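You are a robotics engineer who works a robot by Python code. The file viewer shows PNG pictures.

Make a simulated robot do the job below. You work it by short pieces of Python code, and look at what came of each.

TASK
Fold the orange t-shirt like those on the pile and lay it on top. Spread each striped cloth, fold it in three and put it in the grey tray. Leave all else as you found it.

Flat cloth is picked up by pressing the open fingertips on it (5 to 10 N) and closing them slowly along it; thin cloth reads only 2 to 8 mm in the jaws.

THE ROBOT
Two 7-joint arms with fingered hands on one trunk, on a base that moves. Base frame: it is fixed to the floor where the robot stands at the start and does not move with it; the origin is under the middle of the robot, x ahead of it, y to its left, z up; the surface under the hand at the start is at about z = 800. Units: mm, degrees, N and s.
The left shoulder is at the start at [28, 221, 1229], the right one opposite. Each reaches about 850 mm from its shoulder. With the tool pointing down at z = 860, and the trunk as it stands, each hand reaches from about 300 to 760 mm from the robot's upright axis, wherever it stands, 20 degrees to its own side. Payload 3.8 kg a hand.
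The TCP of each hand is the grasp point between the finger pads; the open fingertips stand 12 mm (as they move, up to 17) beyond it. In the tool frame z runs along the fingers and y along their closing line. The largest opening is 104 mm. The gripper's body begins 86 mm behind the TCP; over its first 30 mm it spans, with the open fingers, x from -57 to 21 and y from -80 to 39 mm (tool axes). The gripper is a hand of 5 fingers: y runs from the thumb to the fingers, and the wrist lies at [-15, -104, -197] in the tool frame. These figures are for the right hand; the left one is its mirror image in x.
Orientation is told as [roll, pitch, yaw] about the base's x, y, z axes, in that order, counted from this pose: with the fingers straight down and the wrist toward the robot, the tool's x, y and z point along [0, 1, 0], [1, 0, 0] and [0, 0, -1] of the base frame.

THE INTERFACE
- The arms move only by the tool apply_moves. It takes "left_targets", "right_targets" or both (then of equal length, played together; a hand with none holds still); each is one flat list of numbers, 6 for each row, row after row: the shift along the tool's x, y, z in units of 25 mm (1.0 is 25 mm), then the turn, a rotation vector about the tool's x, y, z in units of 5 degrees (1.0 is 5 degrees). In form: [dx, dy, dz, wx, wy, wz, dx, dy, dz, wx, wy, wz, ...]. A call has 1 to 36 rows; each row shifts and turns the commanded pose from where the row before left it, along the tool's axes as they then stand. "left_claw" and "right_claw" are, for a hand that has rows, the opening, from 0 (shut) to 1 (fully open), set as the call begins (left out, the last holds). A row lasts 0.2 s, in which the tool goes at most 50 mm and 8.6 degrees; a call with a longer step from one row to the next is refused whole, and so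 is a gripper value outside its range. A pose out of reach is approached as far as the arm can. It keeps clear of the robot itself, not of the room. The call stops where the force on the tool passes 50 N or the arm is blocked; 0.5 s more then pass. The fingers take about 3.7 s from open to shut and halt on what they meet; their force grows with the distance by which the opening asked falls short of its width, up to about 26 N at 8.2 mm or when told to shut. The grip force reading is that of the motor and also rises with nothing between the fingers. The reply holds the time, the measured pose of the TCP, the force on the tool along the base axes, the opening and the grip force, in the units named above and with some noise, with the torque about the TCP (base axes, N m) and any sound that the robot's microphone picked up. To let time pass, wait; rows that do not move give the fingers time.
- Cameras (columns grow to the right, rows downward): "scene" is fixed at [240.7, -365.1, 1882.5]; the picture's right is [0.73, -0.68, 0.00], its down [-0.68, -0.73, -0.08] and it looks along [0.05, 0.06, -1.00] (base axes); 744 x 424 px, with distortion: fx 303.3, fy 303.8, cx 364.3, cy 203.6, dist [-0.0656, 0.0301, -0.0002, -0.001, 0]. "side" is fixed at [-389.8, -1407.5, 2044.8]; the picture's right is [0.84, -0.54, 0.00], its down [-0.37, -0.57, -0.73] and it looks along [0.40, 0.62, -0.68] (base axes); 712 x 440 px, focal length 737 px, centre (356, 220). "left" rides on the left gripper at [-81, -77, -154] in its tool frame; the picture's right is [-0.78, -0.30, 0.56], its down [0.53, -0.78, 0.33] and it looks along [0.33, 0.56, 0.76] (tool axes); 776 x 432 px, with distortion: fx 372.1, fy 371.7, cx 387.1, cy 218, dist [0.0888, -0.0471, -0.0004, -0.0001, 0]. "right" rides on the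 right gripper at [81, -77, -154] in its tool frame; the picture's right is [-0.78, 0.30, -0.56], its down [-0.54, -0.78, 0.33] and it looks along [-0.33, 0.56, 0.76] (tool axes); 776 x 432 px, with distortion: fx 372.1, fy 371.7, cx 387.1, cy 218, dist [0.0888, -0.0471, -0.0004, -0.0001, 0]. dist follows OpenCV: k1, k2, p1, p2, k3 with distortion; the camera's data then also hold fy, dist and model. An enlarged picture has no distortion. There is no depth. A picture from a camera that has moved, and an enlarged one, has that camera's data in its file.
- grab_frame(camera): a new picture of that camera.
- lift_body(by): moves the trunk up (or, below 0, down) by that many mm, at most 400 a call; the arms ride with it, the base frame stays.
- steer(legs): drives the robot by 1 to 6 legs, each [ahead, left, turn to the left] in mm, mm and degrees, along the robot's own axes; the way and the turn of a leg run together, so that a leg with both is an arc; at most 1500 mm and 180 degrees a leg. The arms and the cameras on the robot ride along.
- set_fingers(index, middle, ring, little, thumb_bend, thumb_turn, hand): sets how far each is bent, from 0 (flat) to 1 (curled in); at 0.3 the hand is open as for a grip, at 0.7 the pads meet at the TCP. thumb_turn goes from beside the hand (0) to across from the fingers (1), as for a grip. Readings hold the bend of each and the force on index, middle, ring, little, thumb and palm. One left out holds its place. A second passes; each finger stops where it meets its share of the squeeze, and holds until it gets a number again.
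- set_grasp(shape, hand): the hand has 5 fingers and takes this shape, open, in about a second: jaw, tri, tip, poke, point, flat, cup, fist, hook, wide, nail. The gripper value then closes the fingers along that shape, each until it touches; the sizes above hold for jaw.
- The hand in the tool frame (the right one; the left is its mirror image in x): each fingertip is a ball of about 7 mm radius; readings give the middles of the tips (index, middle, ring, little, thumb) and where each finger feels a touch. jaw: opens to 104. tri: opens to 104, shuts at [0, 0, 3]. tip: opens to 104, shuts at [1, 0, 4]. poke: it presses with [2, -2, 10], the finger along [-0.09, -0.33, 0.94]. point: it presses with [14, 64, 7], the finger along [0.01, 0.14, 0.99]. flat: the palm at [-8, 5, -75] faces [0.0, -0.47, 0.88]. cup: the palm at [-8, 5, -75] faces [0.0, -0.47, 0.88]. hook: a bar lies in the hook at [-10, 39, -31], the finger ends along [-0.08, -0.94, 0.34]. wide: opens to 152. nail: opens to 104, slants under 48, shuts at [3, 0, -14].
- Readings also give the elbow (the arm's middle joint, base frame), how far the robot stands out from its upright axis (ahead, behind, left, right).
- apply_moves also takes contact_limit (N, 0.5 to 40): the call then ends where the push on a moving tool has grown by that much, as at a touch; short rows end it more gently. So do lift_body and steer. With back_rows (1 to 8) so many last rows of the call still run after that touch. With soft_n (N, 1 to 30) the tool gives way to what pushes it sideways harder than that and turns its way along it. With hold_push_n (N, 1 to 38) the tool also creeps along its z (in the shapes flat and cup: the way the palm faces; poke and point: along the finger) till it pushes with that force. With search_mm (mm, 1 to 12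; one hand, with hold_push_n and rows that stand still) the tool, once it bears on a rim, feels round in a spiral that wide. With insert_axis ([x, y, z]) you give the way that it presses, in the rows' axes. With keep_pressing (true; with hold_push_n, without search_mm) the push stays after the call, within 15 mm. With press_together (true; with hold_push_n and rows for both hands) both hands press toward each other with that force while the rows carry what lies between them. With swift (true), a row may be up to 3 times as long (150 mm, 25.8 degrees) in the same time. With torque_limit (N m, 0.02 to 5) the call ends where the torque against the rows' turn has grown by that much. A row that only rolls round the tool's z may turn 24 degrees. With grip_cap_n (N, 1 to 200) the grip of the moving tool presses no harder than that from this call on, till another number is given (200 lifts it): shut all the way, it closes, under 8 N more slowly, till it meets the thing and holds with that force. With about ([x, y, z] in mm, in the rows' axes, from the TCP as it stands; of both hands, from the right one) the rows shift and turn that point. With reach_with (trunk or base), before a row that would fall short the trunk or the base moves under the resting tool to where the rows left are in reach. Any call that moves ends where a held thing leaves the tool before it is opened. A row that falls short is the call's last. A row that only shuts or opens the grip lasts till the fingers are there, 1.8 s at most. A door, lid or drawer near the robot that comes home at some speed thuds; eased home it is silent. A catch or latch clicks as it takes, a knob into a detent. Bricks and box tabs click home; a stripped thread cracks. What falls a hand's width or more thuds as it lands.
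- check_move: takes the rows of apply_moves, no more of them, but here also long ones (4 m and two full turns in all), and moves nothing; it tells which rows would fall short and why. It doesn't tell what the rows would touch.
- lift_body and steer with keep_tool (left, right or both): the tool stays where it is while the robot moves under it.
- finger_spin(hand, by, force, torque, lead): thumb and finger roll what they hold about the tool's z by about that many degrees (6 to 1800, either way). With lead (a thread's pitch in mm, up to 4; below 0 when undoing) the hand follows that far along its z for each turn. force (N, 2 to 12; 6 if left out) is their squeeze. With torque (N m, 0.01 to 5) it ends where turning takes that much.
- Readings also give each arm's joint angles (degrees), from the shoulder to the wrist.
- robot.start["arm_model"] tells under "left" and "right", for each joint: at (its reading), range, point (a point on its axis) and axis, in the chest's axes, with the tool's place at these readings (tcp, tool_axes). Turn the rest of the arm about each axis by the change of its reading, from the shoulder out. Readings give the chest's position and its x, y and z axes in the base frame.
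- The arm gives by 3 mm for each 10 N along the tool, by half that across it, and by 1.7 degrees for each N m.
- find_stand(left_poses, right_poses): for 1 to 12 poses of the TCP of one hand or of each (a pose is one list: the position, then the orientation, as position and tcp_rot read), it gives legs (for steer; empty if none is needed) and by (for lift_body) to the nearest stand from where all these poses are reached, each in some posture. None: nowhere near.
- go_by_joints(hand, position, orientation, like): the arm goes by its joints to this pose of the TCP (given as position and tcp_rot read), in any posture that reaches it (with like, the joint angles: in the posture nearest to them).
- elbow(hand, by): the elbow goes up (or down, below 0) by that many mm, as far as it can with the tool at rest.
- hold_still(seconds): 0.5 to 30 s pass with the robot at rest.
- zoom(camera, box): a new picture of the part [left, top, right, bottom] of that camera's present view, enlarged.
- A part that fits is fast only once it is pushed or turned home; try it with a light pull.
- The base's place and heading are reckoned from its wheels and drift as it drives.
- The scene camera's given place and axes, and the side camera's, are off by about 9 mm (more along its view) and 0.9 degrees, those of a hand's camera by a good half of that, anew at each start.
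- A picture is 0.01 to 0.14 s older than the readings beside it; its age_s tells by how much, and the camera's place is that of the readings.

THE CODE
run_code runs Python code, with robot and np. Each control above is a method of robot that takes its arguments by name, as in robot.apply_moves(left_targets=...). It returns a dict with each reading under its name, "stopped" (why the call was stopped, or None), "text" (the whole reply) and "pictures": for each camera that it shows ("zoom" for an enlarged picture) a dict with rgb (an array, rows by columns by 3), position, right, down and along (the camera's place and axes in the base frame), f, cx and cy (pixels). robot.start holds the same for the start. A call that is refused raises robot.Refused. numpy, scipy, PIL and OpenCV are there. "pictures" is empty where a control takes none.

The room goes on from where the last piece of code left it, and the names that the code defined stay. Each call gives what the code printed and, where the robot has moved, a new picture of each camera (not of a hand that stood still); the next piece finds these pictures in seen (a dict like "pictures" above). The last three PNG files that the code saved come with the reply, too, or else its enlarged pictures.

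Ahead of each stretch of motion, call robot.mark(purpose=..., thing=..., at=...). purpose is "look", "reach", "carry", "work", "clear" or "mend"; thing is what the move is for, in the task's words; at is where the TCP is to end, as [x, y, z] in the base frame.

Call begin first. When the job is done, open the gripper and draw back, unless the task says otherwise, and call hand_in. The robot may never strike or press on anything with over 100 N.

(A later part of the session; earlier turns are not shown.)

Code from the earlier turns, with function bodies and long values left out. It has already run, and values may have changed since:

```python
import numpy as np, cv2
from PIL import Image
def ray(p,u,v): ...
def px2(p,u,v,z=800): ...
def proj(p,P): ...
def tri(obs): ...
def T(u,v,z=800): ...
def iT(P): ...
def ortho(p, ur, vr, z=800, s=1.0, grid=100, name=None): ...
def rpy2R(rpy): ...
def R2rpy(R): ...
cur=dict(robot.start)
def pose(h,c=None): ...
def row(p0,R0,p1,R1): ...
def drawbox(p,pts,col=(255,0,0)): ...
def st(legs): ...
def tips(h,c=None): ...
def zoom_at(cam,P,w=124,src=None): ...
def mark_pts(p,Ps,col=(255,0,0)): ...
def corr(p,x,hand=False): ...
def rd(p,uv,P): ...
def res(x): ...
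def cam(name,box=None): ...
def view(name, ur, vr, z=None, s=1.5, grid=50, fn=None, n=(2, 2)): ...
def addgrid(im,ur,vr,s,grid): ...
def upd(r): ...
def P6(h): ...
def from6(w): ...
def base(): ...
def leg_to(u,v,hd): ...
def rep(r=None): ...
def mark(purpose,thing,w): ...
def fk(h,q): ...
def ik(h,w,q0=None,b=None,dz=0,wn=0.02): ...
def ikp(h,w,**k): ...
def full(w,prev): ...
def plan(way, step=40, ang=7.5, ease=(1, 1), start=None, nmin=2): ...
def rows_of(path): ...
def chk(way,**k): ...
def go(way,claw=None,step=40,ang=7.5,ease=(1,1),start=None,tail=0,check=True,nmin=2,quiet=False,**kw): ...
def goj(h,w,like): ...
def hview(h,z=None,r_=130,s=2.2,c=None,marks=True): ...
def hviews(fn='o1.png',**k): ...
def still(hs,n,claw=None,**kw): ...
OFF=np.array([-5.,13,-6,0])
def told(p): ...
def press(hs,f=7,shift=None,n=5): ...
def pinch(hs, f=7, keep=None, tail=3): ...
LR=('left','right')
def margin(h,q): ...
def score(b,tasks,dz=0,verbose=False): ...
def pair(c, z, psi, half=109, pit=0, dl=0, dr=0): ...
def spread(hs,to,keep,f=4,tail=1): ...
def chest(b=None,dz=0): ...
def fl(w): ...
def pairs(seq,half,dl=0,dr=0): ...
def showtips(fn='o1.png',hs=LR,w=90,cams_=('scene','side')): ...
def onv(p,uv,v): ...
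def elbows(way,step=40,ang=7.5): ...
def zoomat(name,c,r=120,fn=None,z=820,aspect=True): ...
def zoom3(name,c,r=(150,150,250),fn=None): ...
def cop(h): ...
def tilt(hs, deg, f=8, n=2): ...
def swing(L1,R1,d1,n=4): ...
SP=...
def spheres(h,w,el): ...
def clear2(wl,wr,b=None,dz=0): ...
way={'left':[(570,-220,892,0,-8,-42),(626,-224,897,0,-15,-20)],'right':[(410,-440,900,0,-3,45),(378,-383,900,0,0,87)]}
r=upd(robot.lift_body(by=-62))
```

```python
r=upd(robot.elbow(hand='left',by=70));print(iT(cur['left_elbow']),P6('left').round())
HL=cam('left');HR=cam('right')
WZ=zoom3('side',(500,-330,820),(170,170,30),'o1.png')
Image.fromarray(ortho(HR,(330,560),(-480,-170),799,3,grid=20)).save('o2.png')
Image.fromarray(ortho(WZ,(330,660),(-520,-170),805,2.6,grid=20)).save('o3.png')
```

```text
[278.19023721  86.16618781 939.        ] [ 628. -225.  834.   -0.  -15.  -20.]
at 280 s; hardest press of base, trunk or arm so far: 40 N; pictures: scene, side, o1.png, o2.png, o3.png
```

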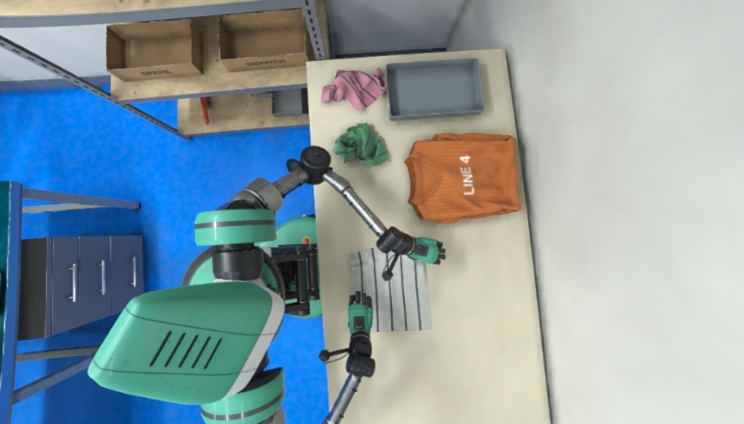

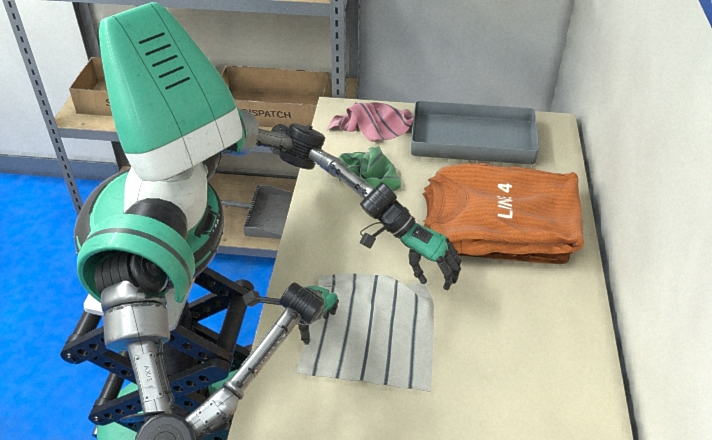

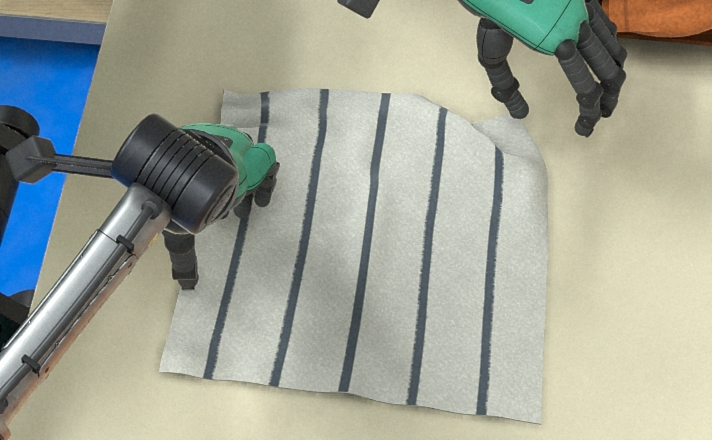

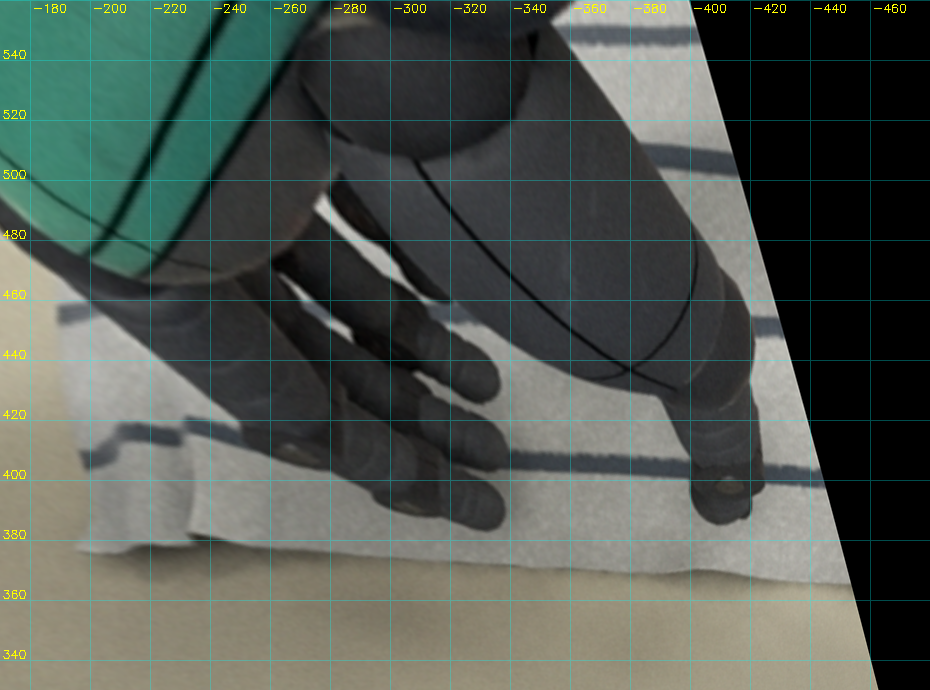

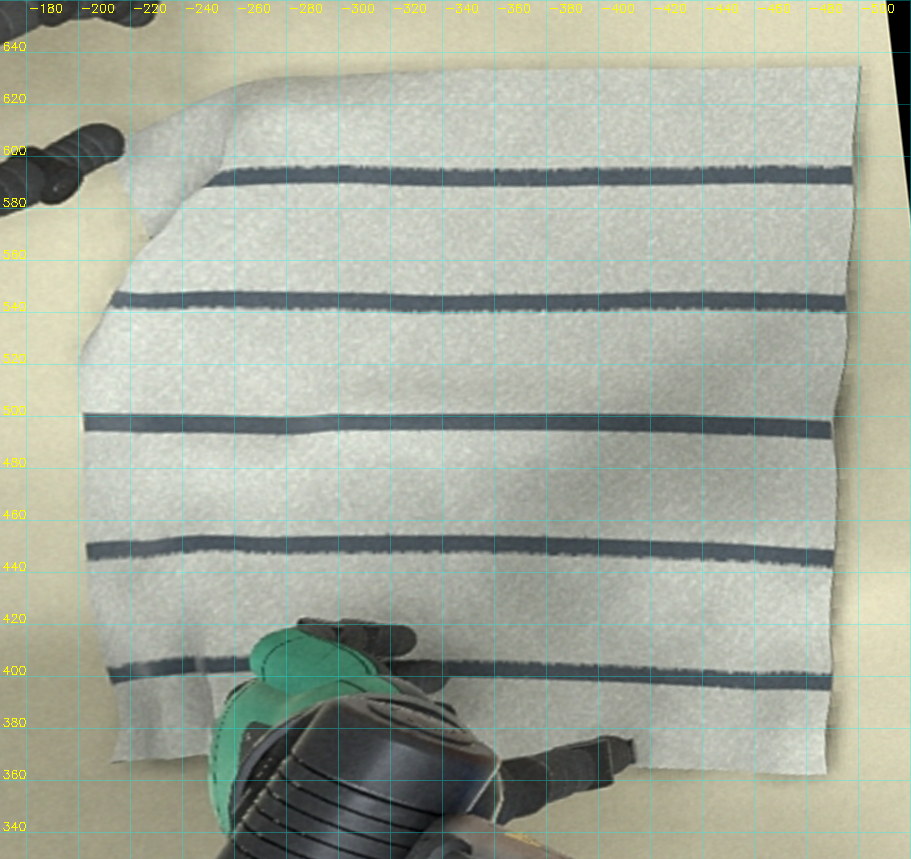

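```python
OFF[:3]=[0,15,-6]
mark('work','grey striped cloth',(652,-211,816))
r=go({'left':[(620,-219,819,0,-15,-20)],'right':[(386,-376,812,0,0,87)]},step=15,check=False,quiet=True)
r=press(['left','right'],3,n=3);rep(r)
p,R=pose('left');d=R.T@T(33,9,0)/25/6
r=upd(robot.apply_moves(left_targets=[float(x) for x in list(d)+[0,0,0]]*6,hold_push_n=2.5));rep(r)
WZ=zoom3('side',(500,-330,820),(170,170,30),'o1.png')
```

```text
stopped: None | t 284.0 []
left [621.5, -218.9, 814.4, -0.1, -15.0, -19.9] F [-0.2, 1.1, 3.0] w 42.9 g 0.1 ff [0.0, 0.0, 0.1, 0.0, 0.2, 0.1] q [51, 40, -53, 108, 25, -58, 39] el [268.0, 91.0, 933.0]
right [385.8, -376.0, 812.3, -0.3, -0.1, 86.9] F [-0.1, -0.1, 2.5] w 52.1 g 0.0 ff [0.1, 0.0, 0.0, 0.0, 0.0, 0.0] q [42, 56, -46, 131, 78, -68, -29] el [209.0, -748.0, 959.0]
base [39.8, -299.9, -0.2] chest [59.0, -298.0, 1112.0] tilt 10.9
stopped: None | t 285.6 []
left [653.6, -209.7, 814.6, -0.1, -14.9, -19.9] F [0.1, 0.4, 0.4] w 43.2 g 0.1 ff [0.1, 0.1, 0.1, 0.0, 0.1, 0.0] q [54, 38, -52, 101, 29, -55, 35] el [280.0, 82.0, 937.0]
right [386.0, -375.9, 812.3, -0.2, -0.1, 87.0] F [-0.6, -0.3, 3.5] w 52.1 g 0.0 ff [0.0, 0.1, 0.1, 0.0, 0.1, 0.1] q [42, 56, -46, 131, 78, -68, -29] el [209.0, -748.0, 959.0]
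base [39.8, -299.9, -0.2] chest [60.0, -298.0, 1112.0] tilt 10.9
at 286 s; hardest press of base, trunk or arm so far: 40 N; pictures: scene, right, left, side, o1.png
```

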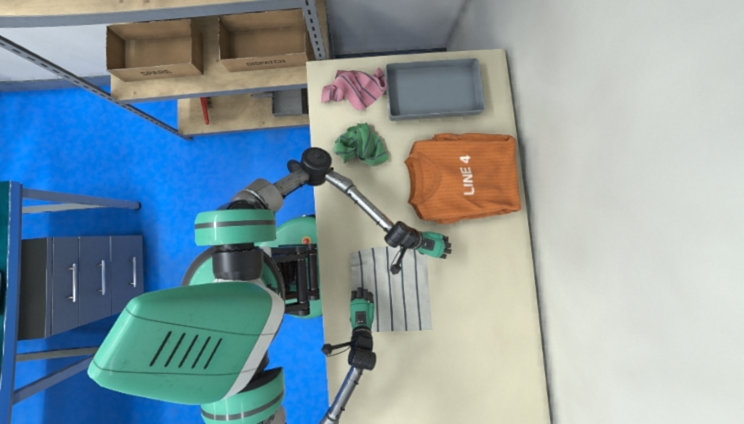

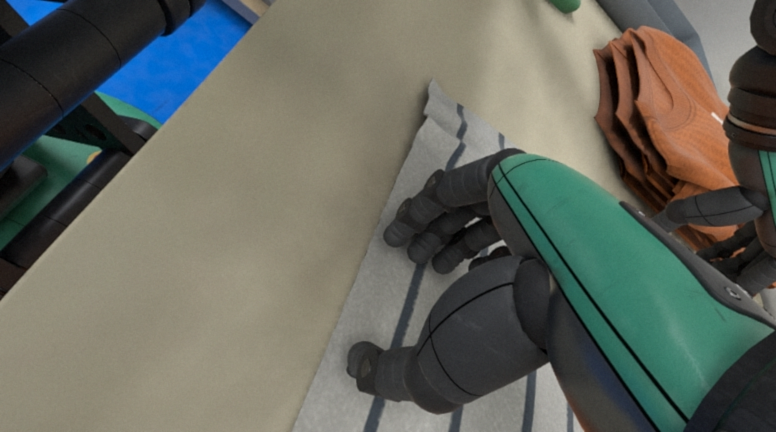

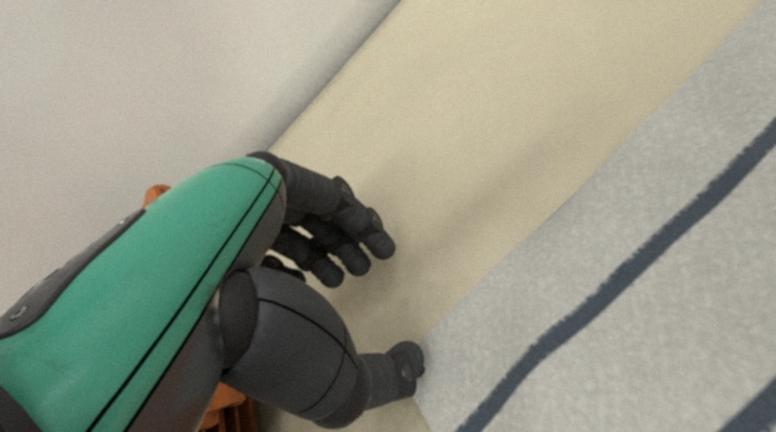

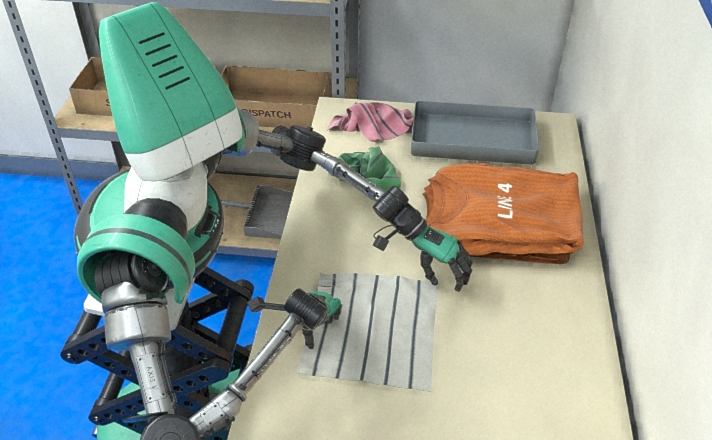

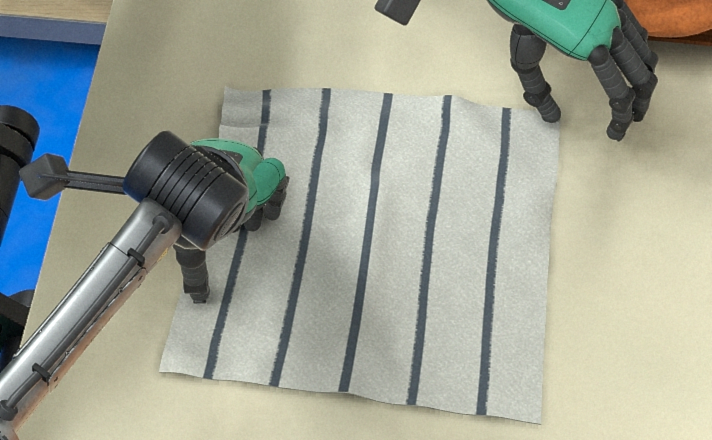

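```python
mark('reach','grey striped cloth',(609,-388,808))
way={'left':[(648,-225,840,0,-12,-26),(620,-340,845,0,-3,-72),(608,-388,825,0,0,-88),(608,-388,812,0,0,-88)]}
elbows(way)
r=go(way,claw={'left':0.5},step=30,quiet=True)
r=press(LR,7);rep(r);print(cop('left'),cop('right'))
hviews(z=799,r_=100,s=2.5)
view('scene',(300,700),(-560,-160),z=806,s=2,fn='o2.png');
```

```text
left elbow v max 80.0 v min -77.0 z min 941.0 last [364.0, -77.0, 979.0]
rows 12 ['every row is in reach']
stopped: None | t 290.1 []
left [607.3, -388.5, 804.6, 0.1, 0.0, -88.0] F [0.6, 1.0, 7.9] w 51.8 g 0.0 ff [0.0, 0.0, 0.0, 0.0, 0.0, 0.0] q [74, 6, -61, 59, 80, -70, -47] el [367.0, -72.0, 984.0]
right [385.8, -375.5, 812.1, -0.3, 0.0, 86.9] F [-0.6, -0.1, 5.9] w 52.5 g 0.2 ff [0.0, 0.0, 0.0, 0.0, 0.0, 0.0] q [42, 56, -46, 131, 78, -68, -29] el [210.0, -749.0, 958.0]
base [39.8, -299.9, -0.2] chest [59.0, -298.0, 1112.0] tilt 10.9
[-0.3 -7.5 -7.9] [-11.4 -21.4  -5.9]
at 290 s; hardest press of base, trunk or arm so far: 40 N; pictures: scene, left, side, o1.png, o2.png
```

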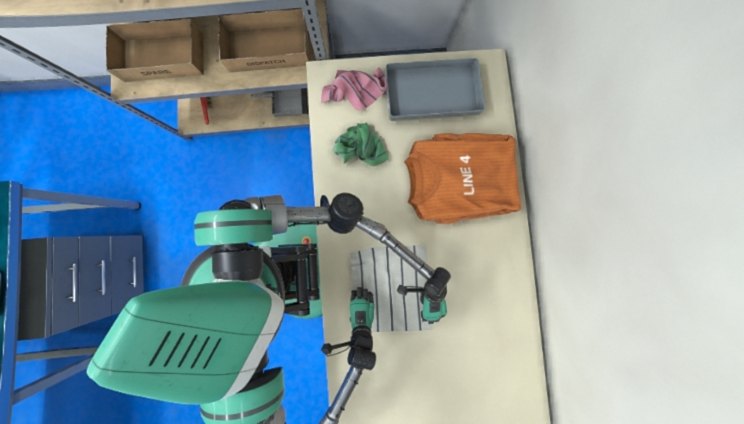

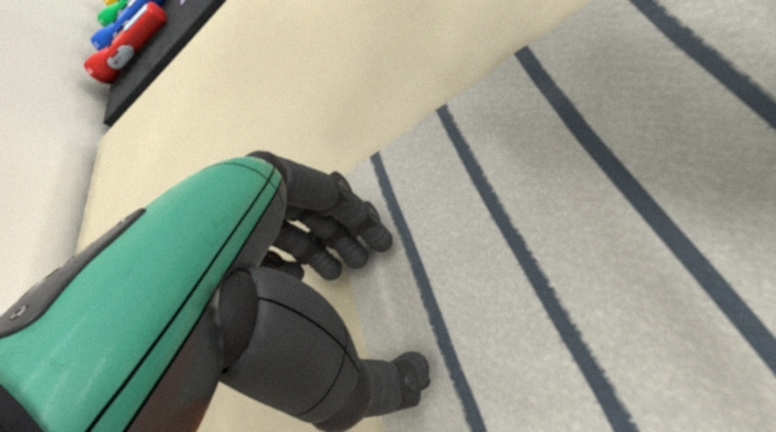

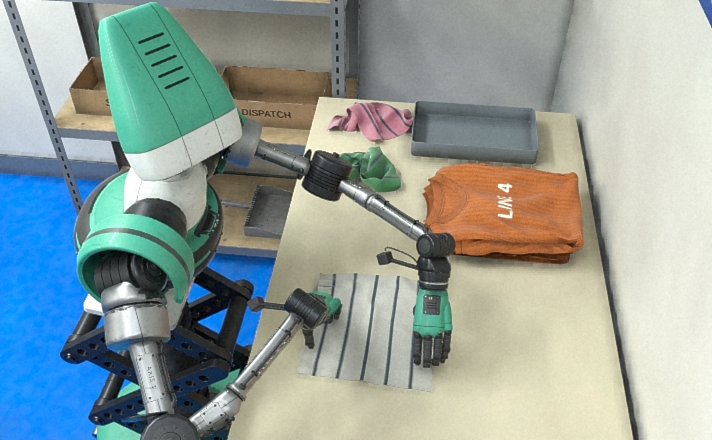

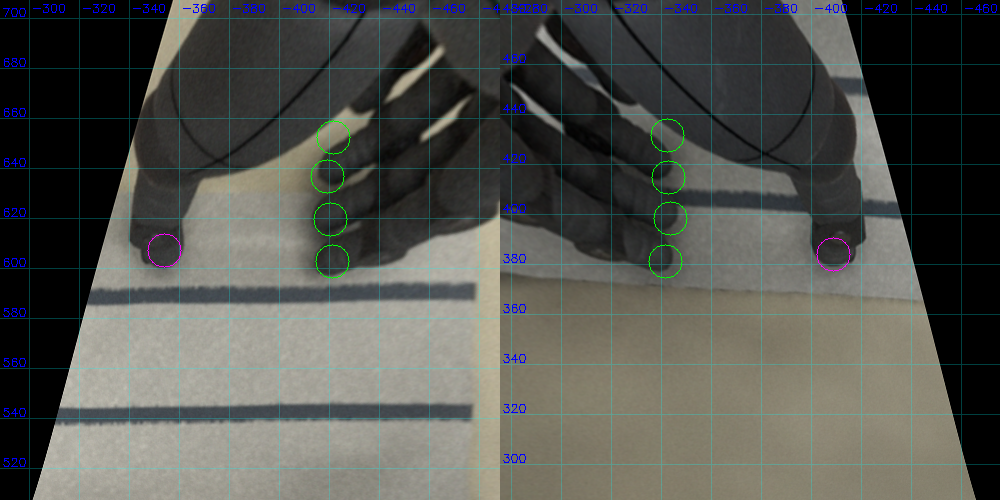

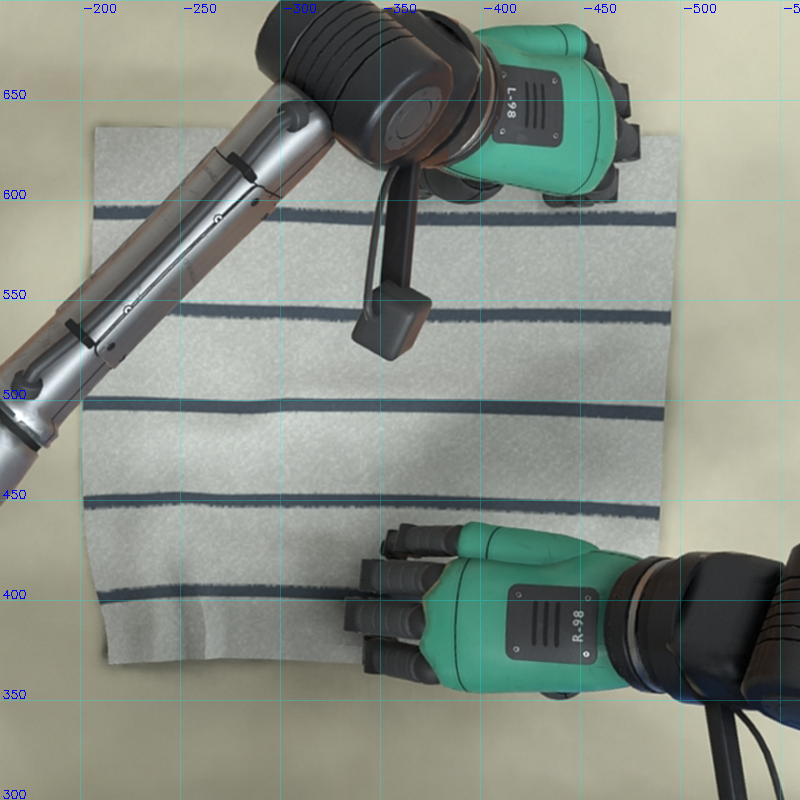

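```python
mark('work','grey striped cloth',(497,-407,808))
r=pinch(LR,8,keep={'left':'fingers','right':'thumb'});rep(r)
print(cur['left_fingertips'],cur['right_fingertips'])
Image.fromarray(np.hstack([cam('left',[250,130,550,400])['rgb'],cam('right',[230,130,530,400])['rgb']])).save('o1.png')
view('scene',(300,700),(-560,-160),z=806,s=2,fn='o2.png');WZ=zoom3('side',(500,-350,820),(170,150,30),'o3.png')
```

```text
stopped: None | t 292.8 []
left [608.0, -414.5, 804.7, 0.1, 0.2, -88.0] F [0.2, 2.0, 6.6] w 0.0 g 26.2 ff [0.0, 0.0, 0.0, 0.0, 0.1, 0.1] q [75, 1, -61, 54, 79, -69, -48] el [369.0, -98.0, 991.0]
right [384.3, -400.1, 813.3, -0.6, -0.2, 87.0] F [0.5, 0.6, 8.9] w 0.0 g 26.1 ff [0.0, 0.0, 0.1, 0.1, 0.0, 0.1] q [39, 61, -43, 132, 83, -66, -33] el [193.0, -766.0, 975.0]
base [39.8, -299.9, -0.2] chest [58.0, -298.0, 1112.0] tilt 10.9
[[-7.1, 1.9, 3.3], [11.4, 2.0, 3.4], [28.3, -1.2, 1.2], [42.6, 2.5, -11.2], [0.1, -11.0, 3.8]] [[6.0, 3.2, 3.0], [-10.9, 5.7, 4.2], [-27.0, -0.4, 0.2], [-43.1, 1.2, -11.7], [-3.5, -8.3, 1.7]]
at 293 s; hardest press of base, trunk or arm so far: 40 N; pictures: scene, right, left, side, o1.png, o2.png, o3.png
```

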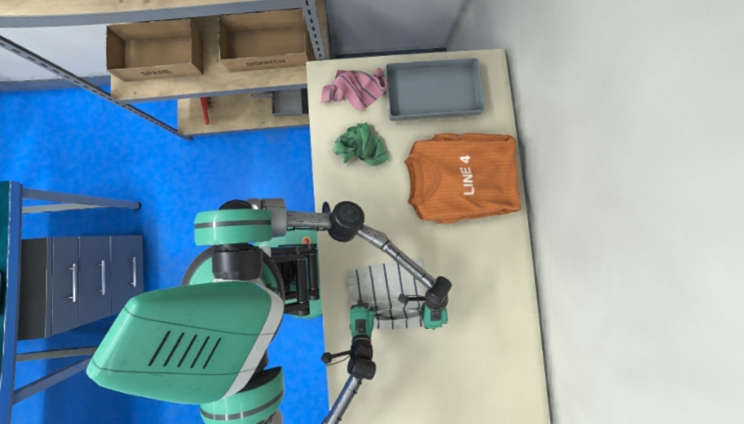

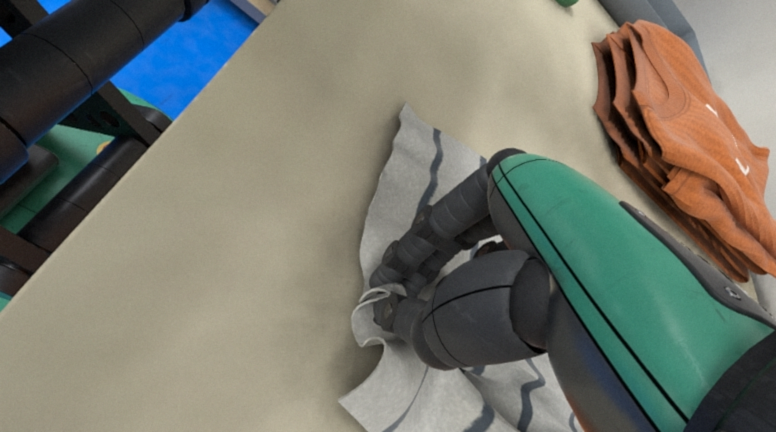

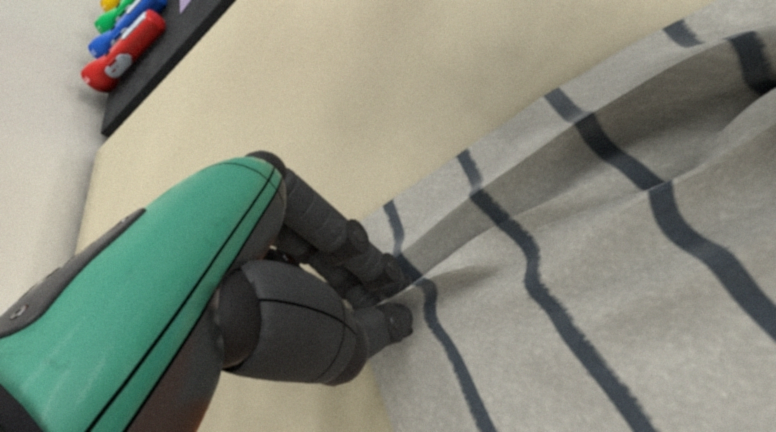

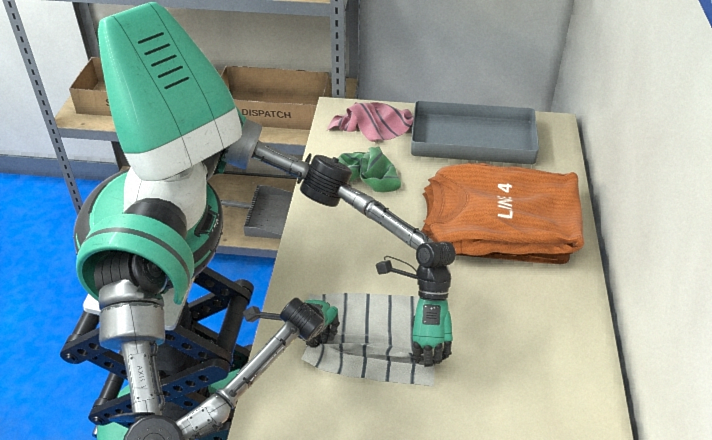

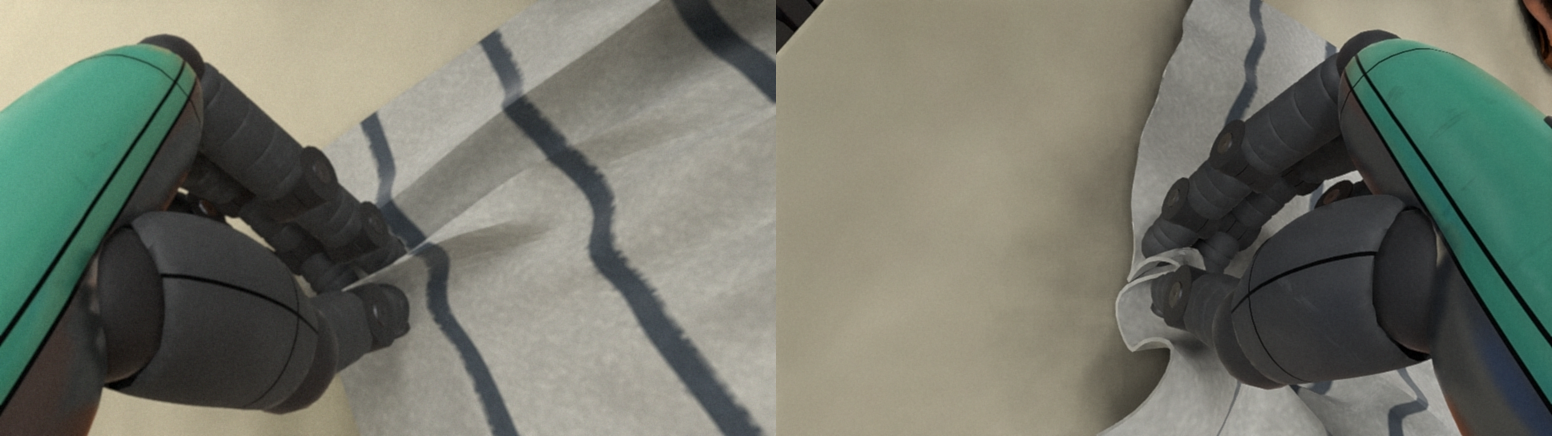

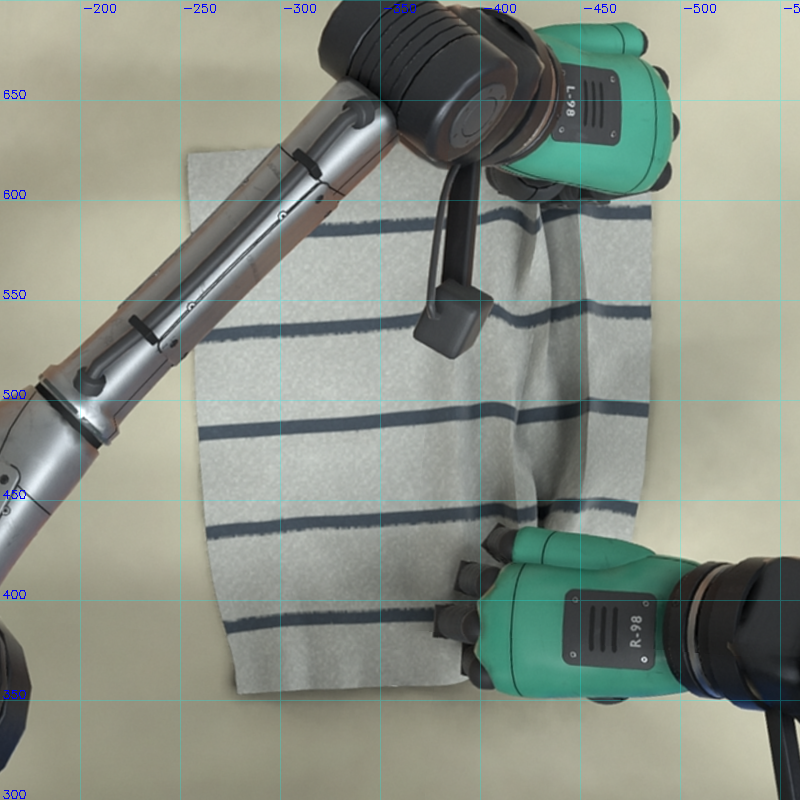

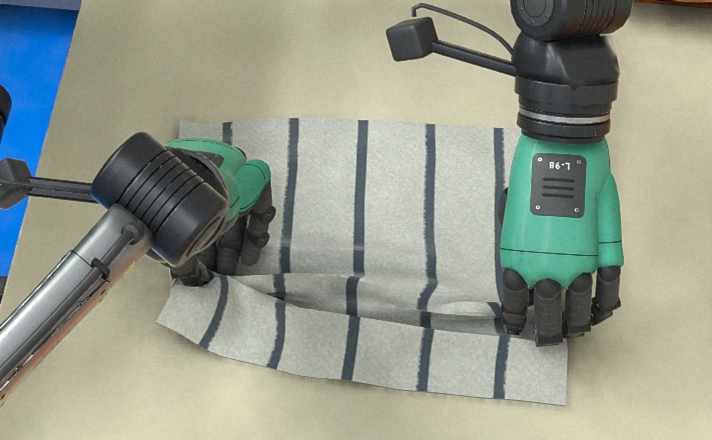

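```python
mark('work','grey striped cloth',(487,-265,822))
way={'left':[(607,-402,830,0,-3,-87),(605,-360,852,0,-10,-86)],'right':[(382,-392,838,0,3,89),(379,-362,860,0,10,92)]}
r=go(way,step=20,ang=5)
Image.fromarray(np.hstack([cam('left')['rgb'],cam('right')['rgb']])).save('o1.png')
view('scene',(300,700),(-560,-160),z=806,s=2,fn='o2.png');WZ=zoom3('side',(500,-350,820),(170,150,30),'o3.png')
```

```text
rows 6 ['every row is in reach']
stopped: None | t 294.7 []
left [606.0, -359.6, 848.0, -0.1, -10.1, -86.1] F [0.3, 0.1, -0.2] w 0.0 g 26.3 ff [0.0, 0.0, 0.0, 0.0, 0.0, 0.0] q [70, 15, -53, 71, 85, -69, -47] el [354.0, -24.0, 969.0]
right [379.6, -363.1, 856.0, 0.5, 10.3, 91.8] F [-0.1, -0.5, -0.3] w 0.0 g 26.3 ff [0.0, 0.1, 0.1, 0.1, 0.0, 0.1] q [55, 46, -50, 131, 78, -87, -20] el [267.0, -711.0, 959.0]
base [39.8, -299.9, -0.2] chest [60.0, -298.0, 1111.0] tilt 11.0
at 295 s; hardest press of base, trunk or arm so far: 40 N; pictures: scene, right, left, side, o1.png, o2.png, o3.png
```

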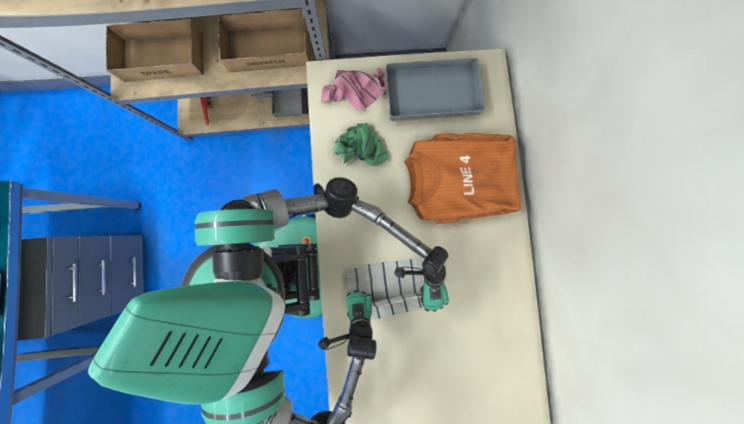

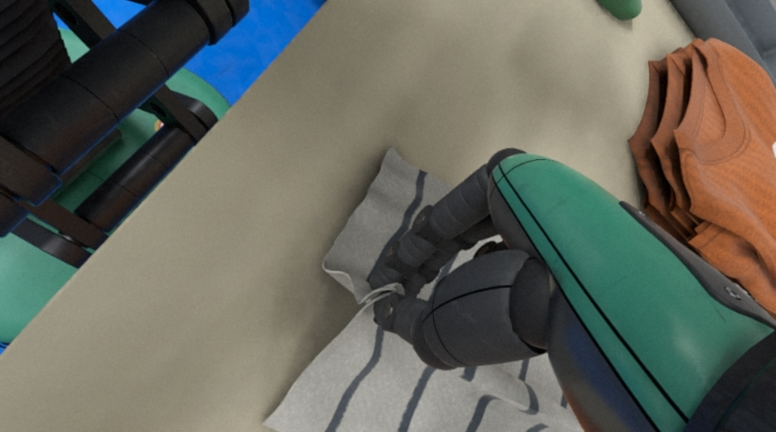

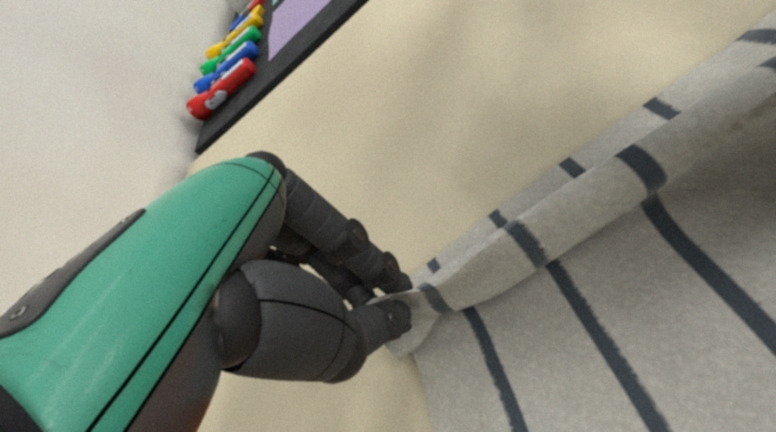

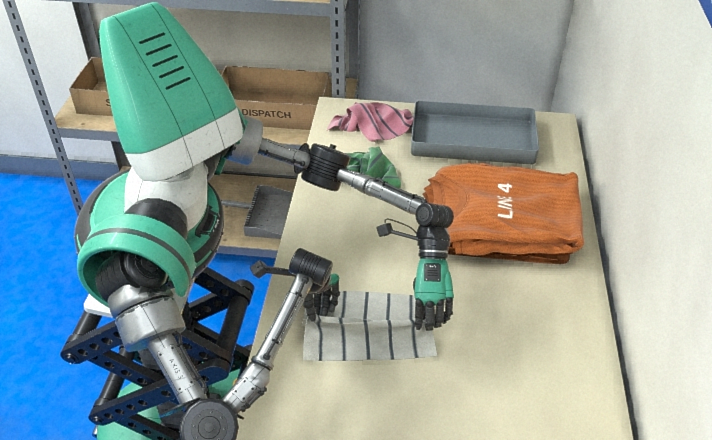

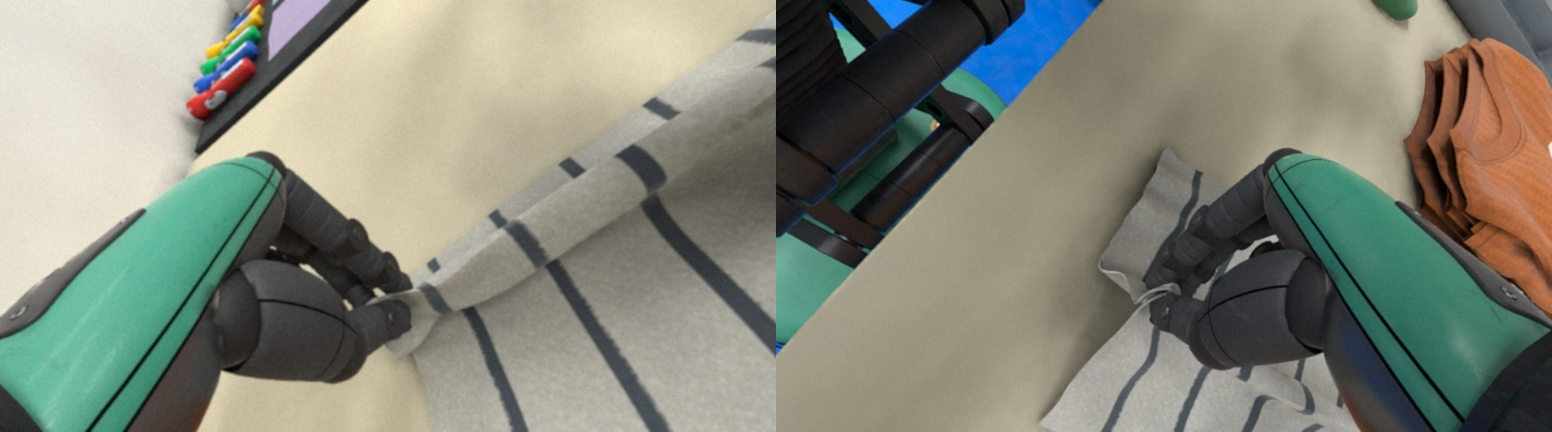

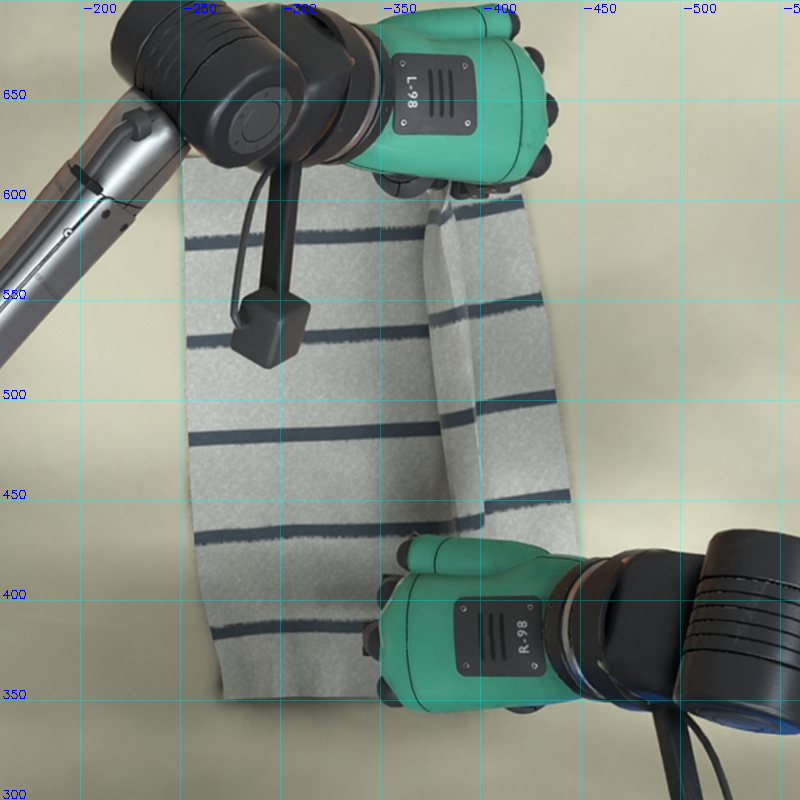

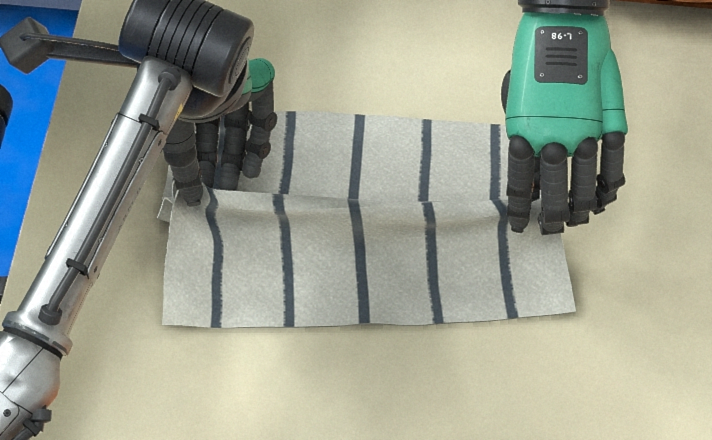

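```python
pz=told(WZ);HR=cam('right');HL=cam('left')
X,e=tri([(pz,163,325),(HR,263,424)]);print('near flap corner',iT(X).round(),e)
for z in (799,805,812): print(z,iT(px2(pz,163,325,z)).round(),iT(px2(pz,576,313,z)).round())
print('left edge near corner by right cam',iT(px2(HR,391,149,803)).round())
for h in LR: print(h,np.array([iT(t) for t in tips(h)]).round())
SZ=zoom3('scene',(600,-400,820),(60,70,30),'o1.png')
Image.fromarray(cam('right',[240,200,480,432])['rgb']).save('o2.png')
Image.fromarray(cam('left',[330,220,530,400])['rgb']).save('o3.png')
```

```text
near flap corner [ 371. -443.  803.] [0.800465800032225, 0.8004658000321995]
799 [ 371. -439.  799.] [ 644. -399.  799.]
805 [ 372. -444.  805.] [ 643. -403.  805.]
812 [ 373. -449.  812.] [ 643. -408.  812.]
left edge near corner by right cam [ 356. -258.  803.]
left [[ 599. -363.  845.]
 [ 618. -361.  845.]
 [ 634. -357.  847.]
 [ 649. -357.  859.]
 [ 605. -351.  844.]]
right [[ 375. -360.  853.]
 [ 389. -358.  851.]
 [ 407. -363.  856.]
 [ 423. -359.  867.]
 [ 384. -372.  857.]]
at 295 s; hardest press of base, trunk or arm so far: 40 N; pictures: o1.png, o2.png, o3.png
```

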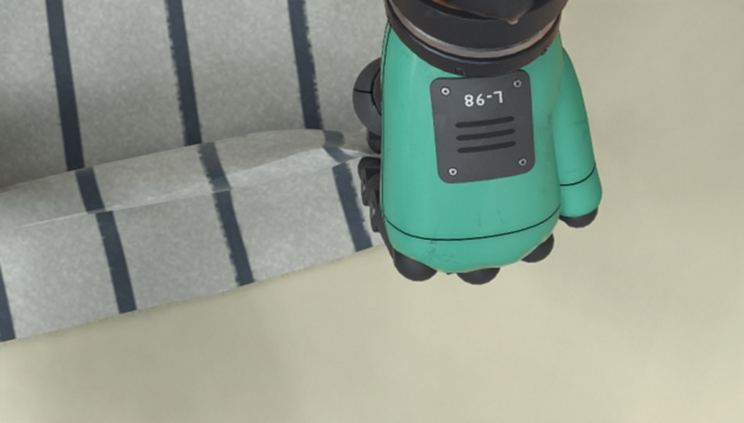

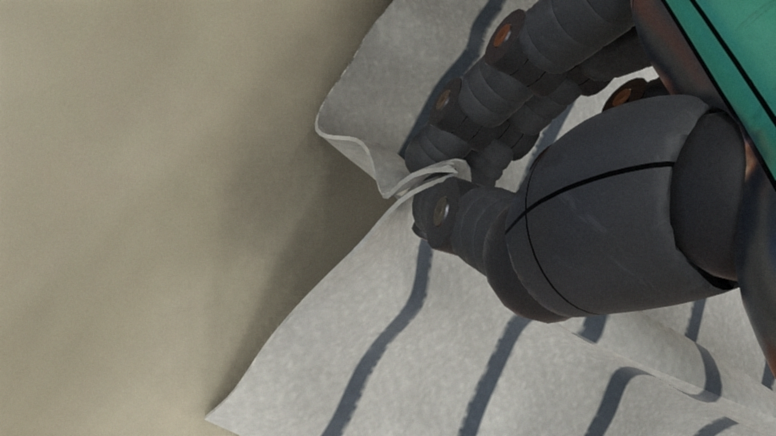

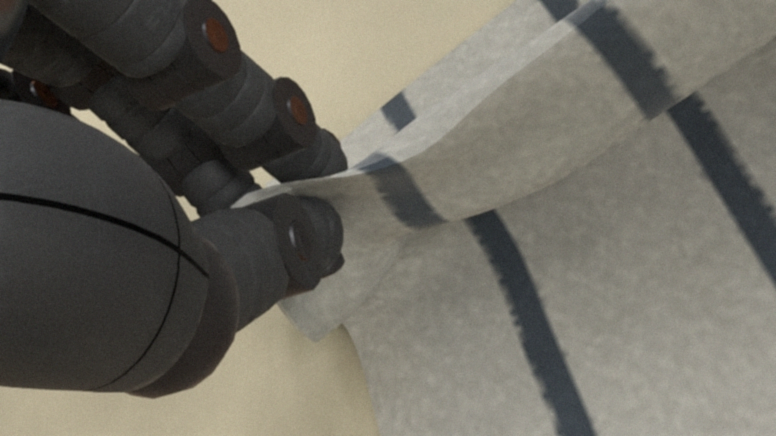

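```python
mark('work','grey striped cloth',(486,-258,822))
way={'left':[(602,-305,846,0,-19,-85),(599,-266,828,0,-25,-85),(598,-251,818,0,-25,-85)],'right':[(376,-316,854,0,19,93),(374,-281,836,0,25,94),(373,-267,826,0,25,94)]}
elbows(way)
r=go(way,step=20,ang=5,contact_limit=None) if False else go(way,step=20,ang=5)
Image.fromarray(np.hstack([cam('left')['rgb'],cam('right')['rgb']])).save('o1.png')
view('scene',(300,700),(-480,-160),z=808,s=2,fn='o2.png');WZ=zoom3('side',(490,-310,820),(150,90,30),'o3.png')
```

```text
left elbow v max 68.0 v min -9.0 z min 945.0 last [299.0, 68.0, 945.0]
right elbow v max -589.0 v min -697.0 z min 951.0 last [347.0, -593.0, 964.0]
rows 8 ['every row is in reach']
stopped: None | t 296.9 []
left [598.1, -250.7, 818.1, 0.0, -24.9, -84.9] F [0.2, -0.3, -0.3] w 0.0 g 25.6 ff [0.0, 0.0, 0.0, 0.0, 0.0, 0.0] q [54, 30, -40, 78, 101, -67, -66] el [294.0, 52.0, 926.0]
right [372.7, -266.6, 826.2, -0.1, 24.8, 94.3] F [-0.1, -0.1, 0.0] w 0.0 g 25.8 ff [0.0, 0.1, 0.0, 0.0, 0.0, 0.0] q [66, 19, -69, 116, 64, -98, -8] el [337.0, -587.0, 948.0]
base [39.8, -299.9, -0.2] chest [60.0, -298.0, 1112.0] tilt 11.0
at 297 s; hardest press of base, trunk or arm so far: 40 N; pictures: scene, right, left, side, o1.png, o2.png, o3.png
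```

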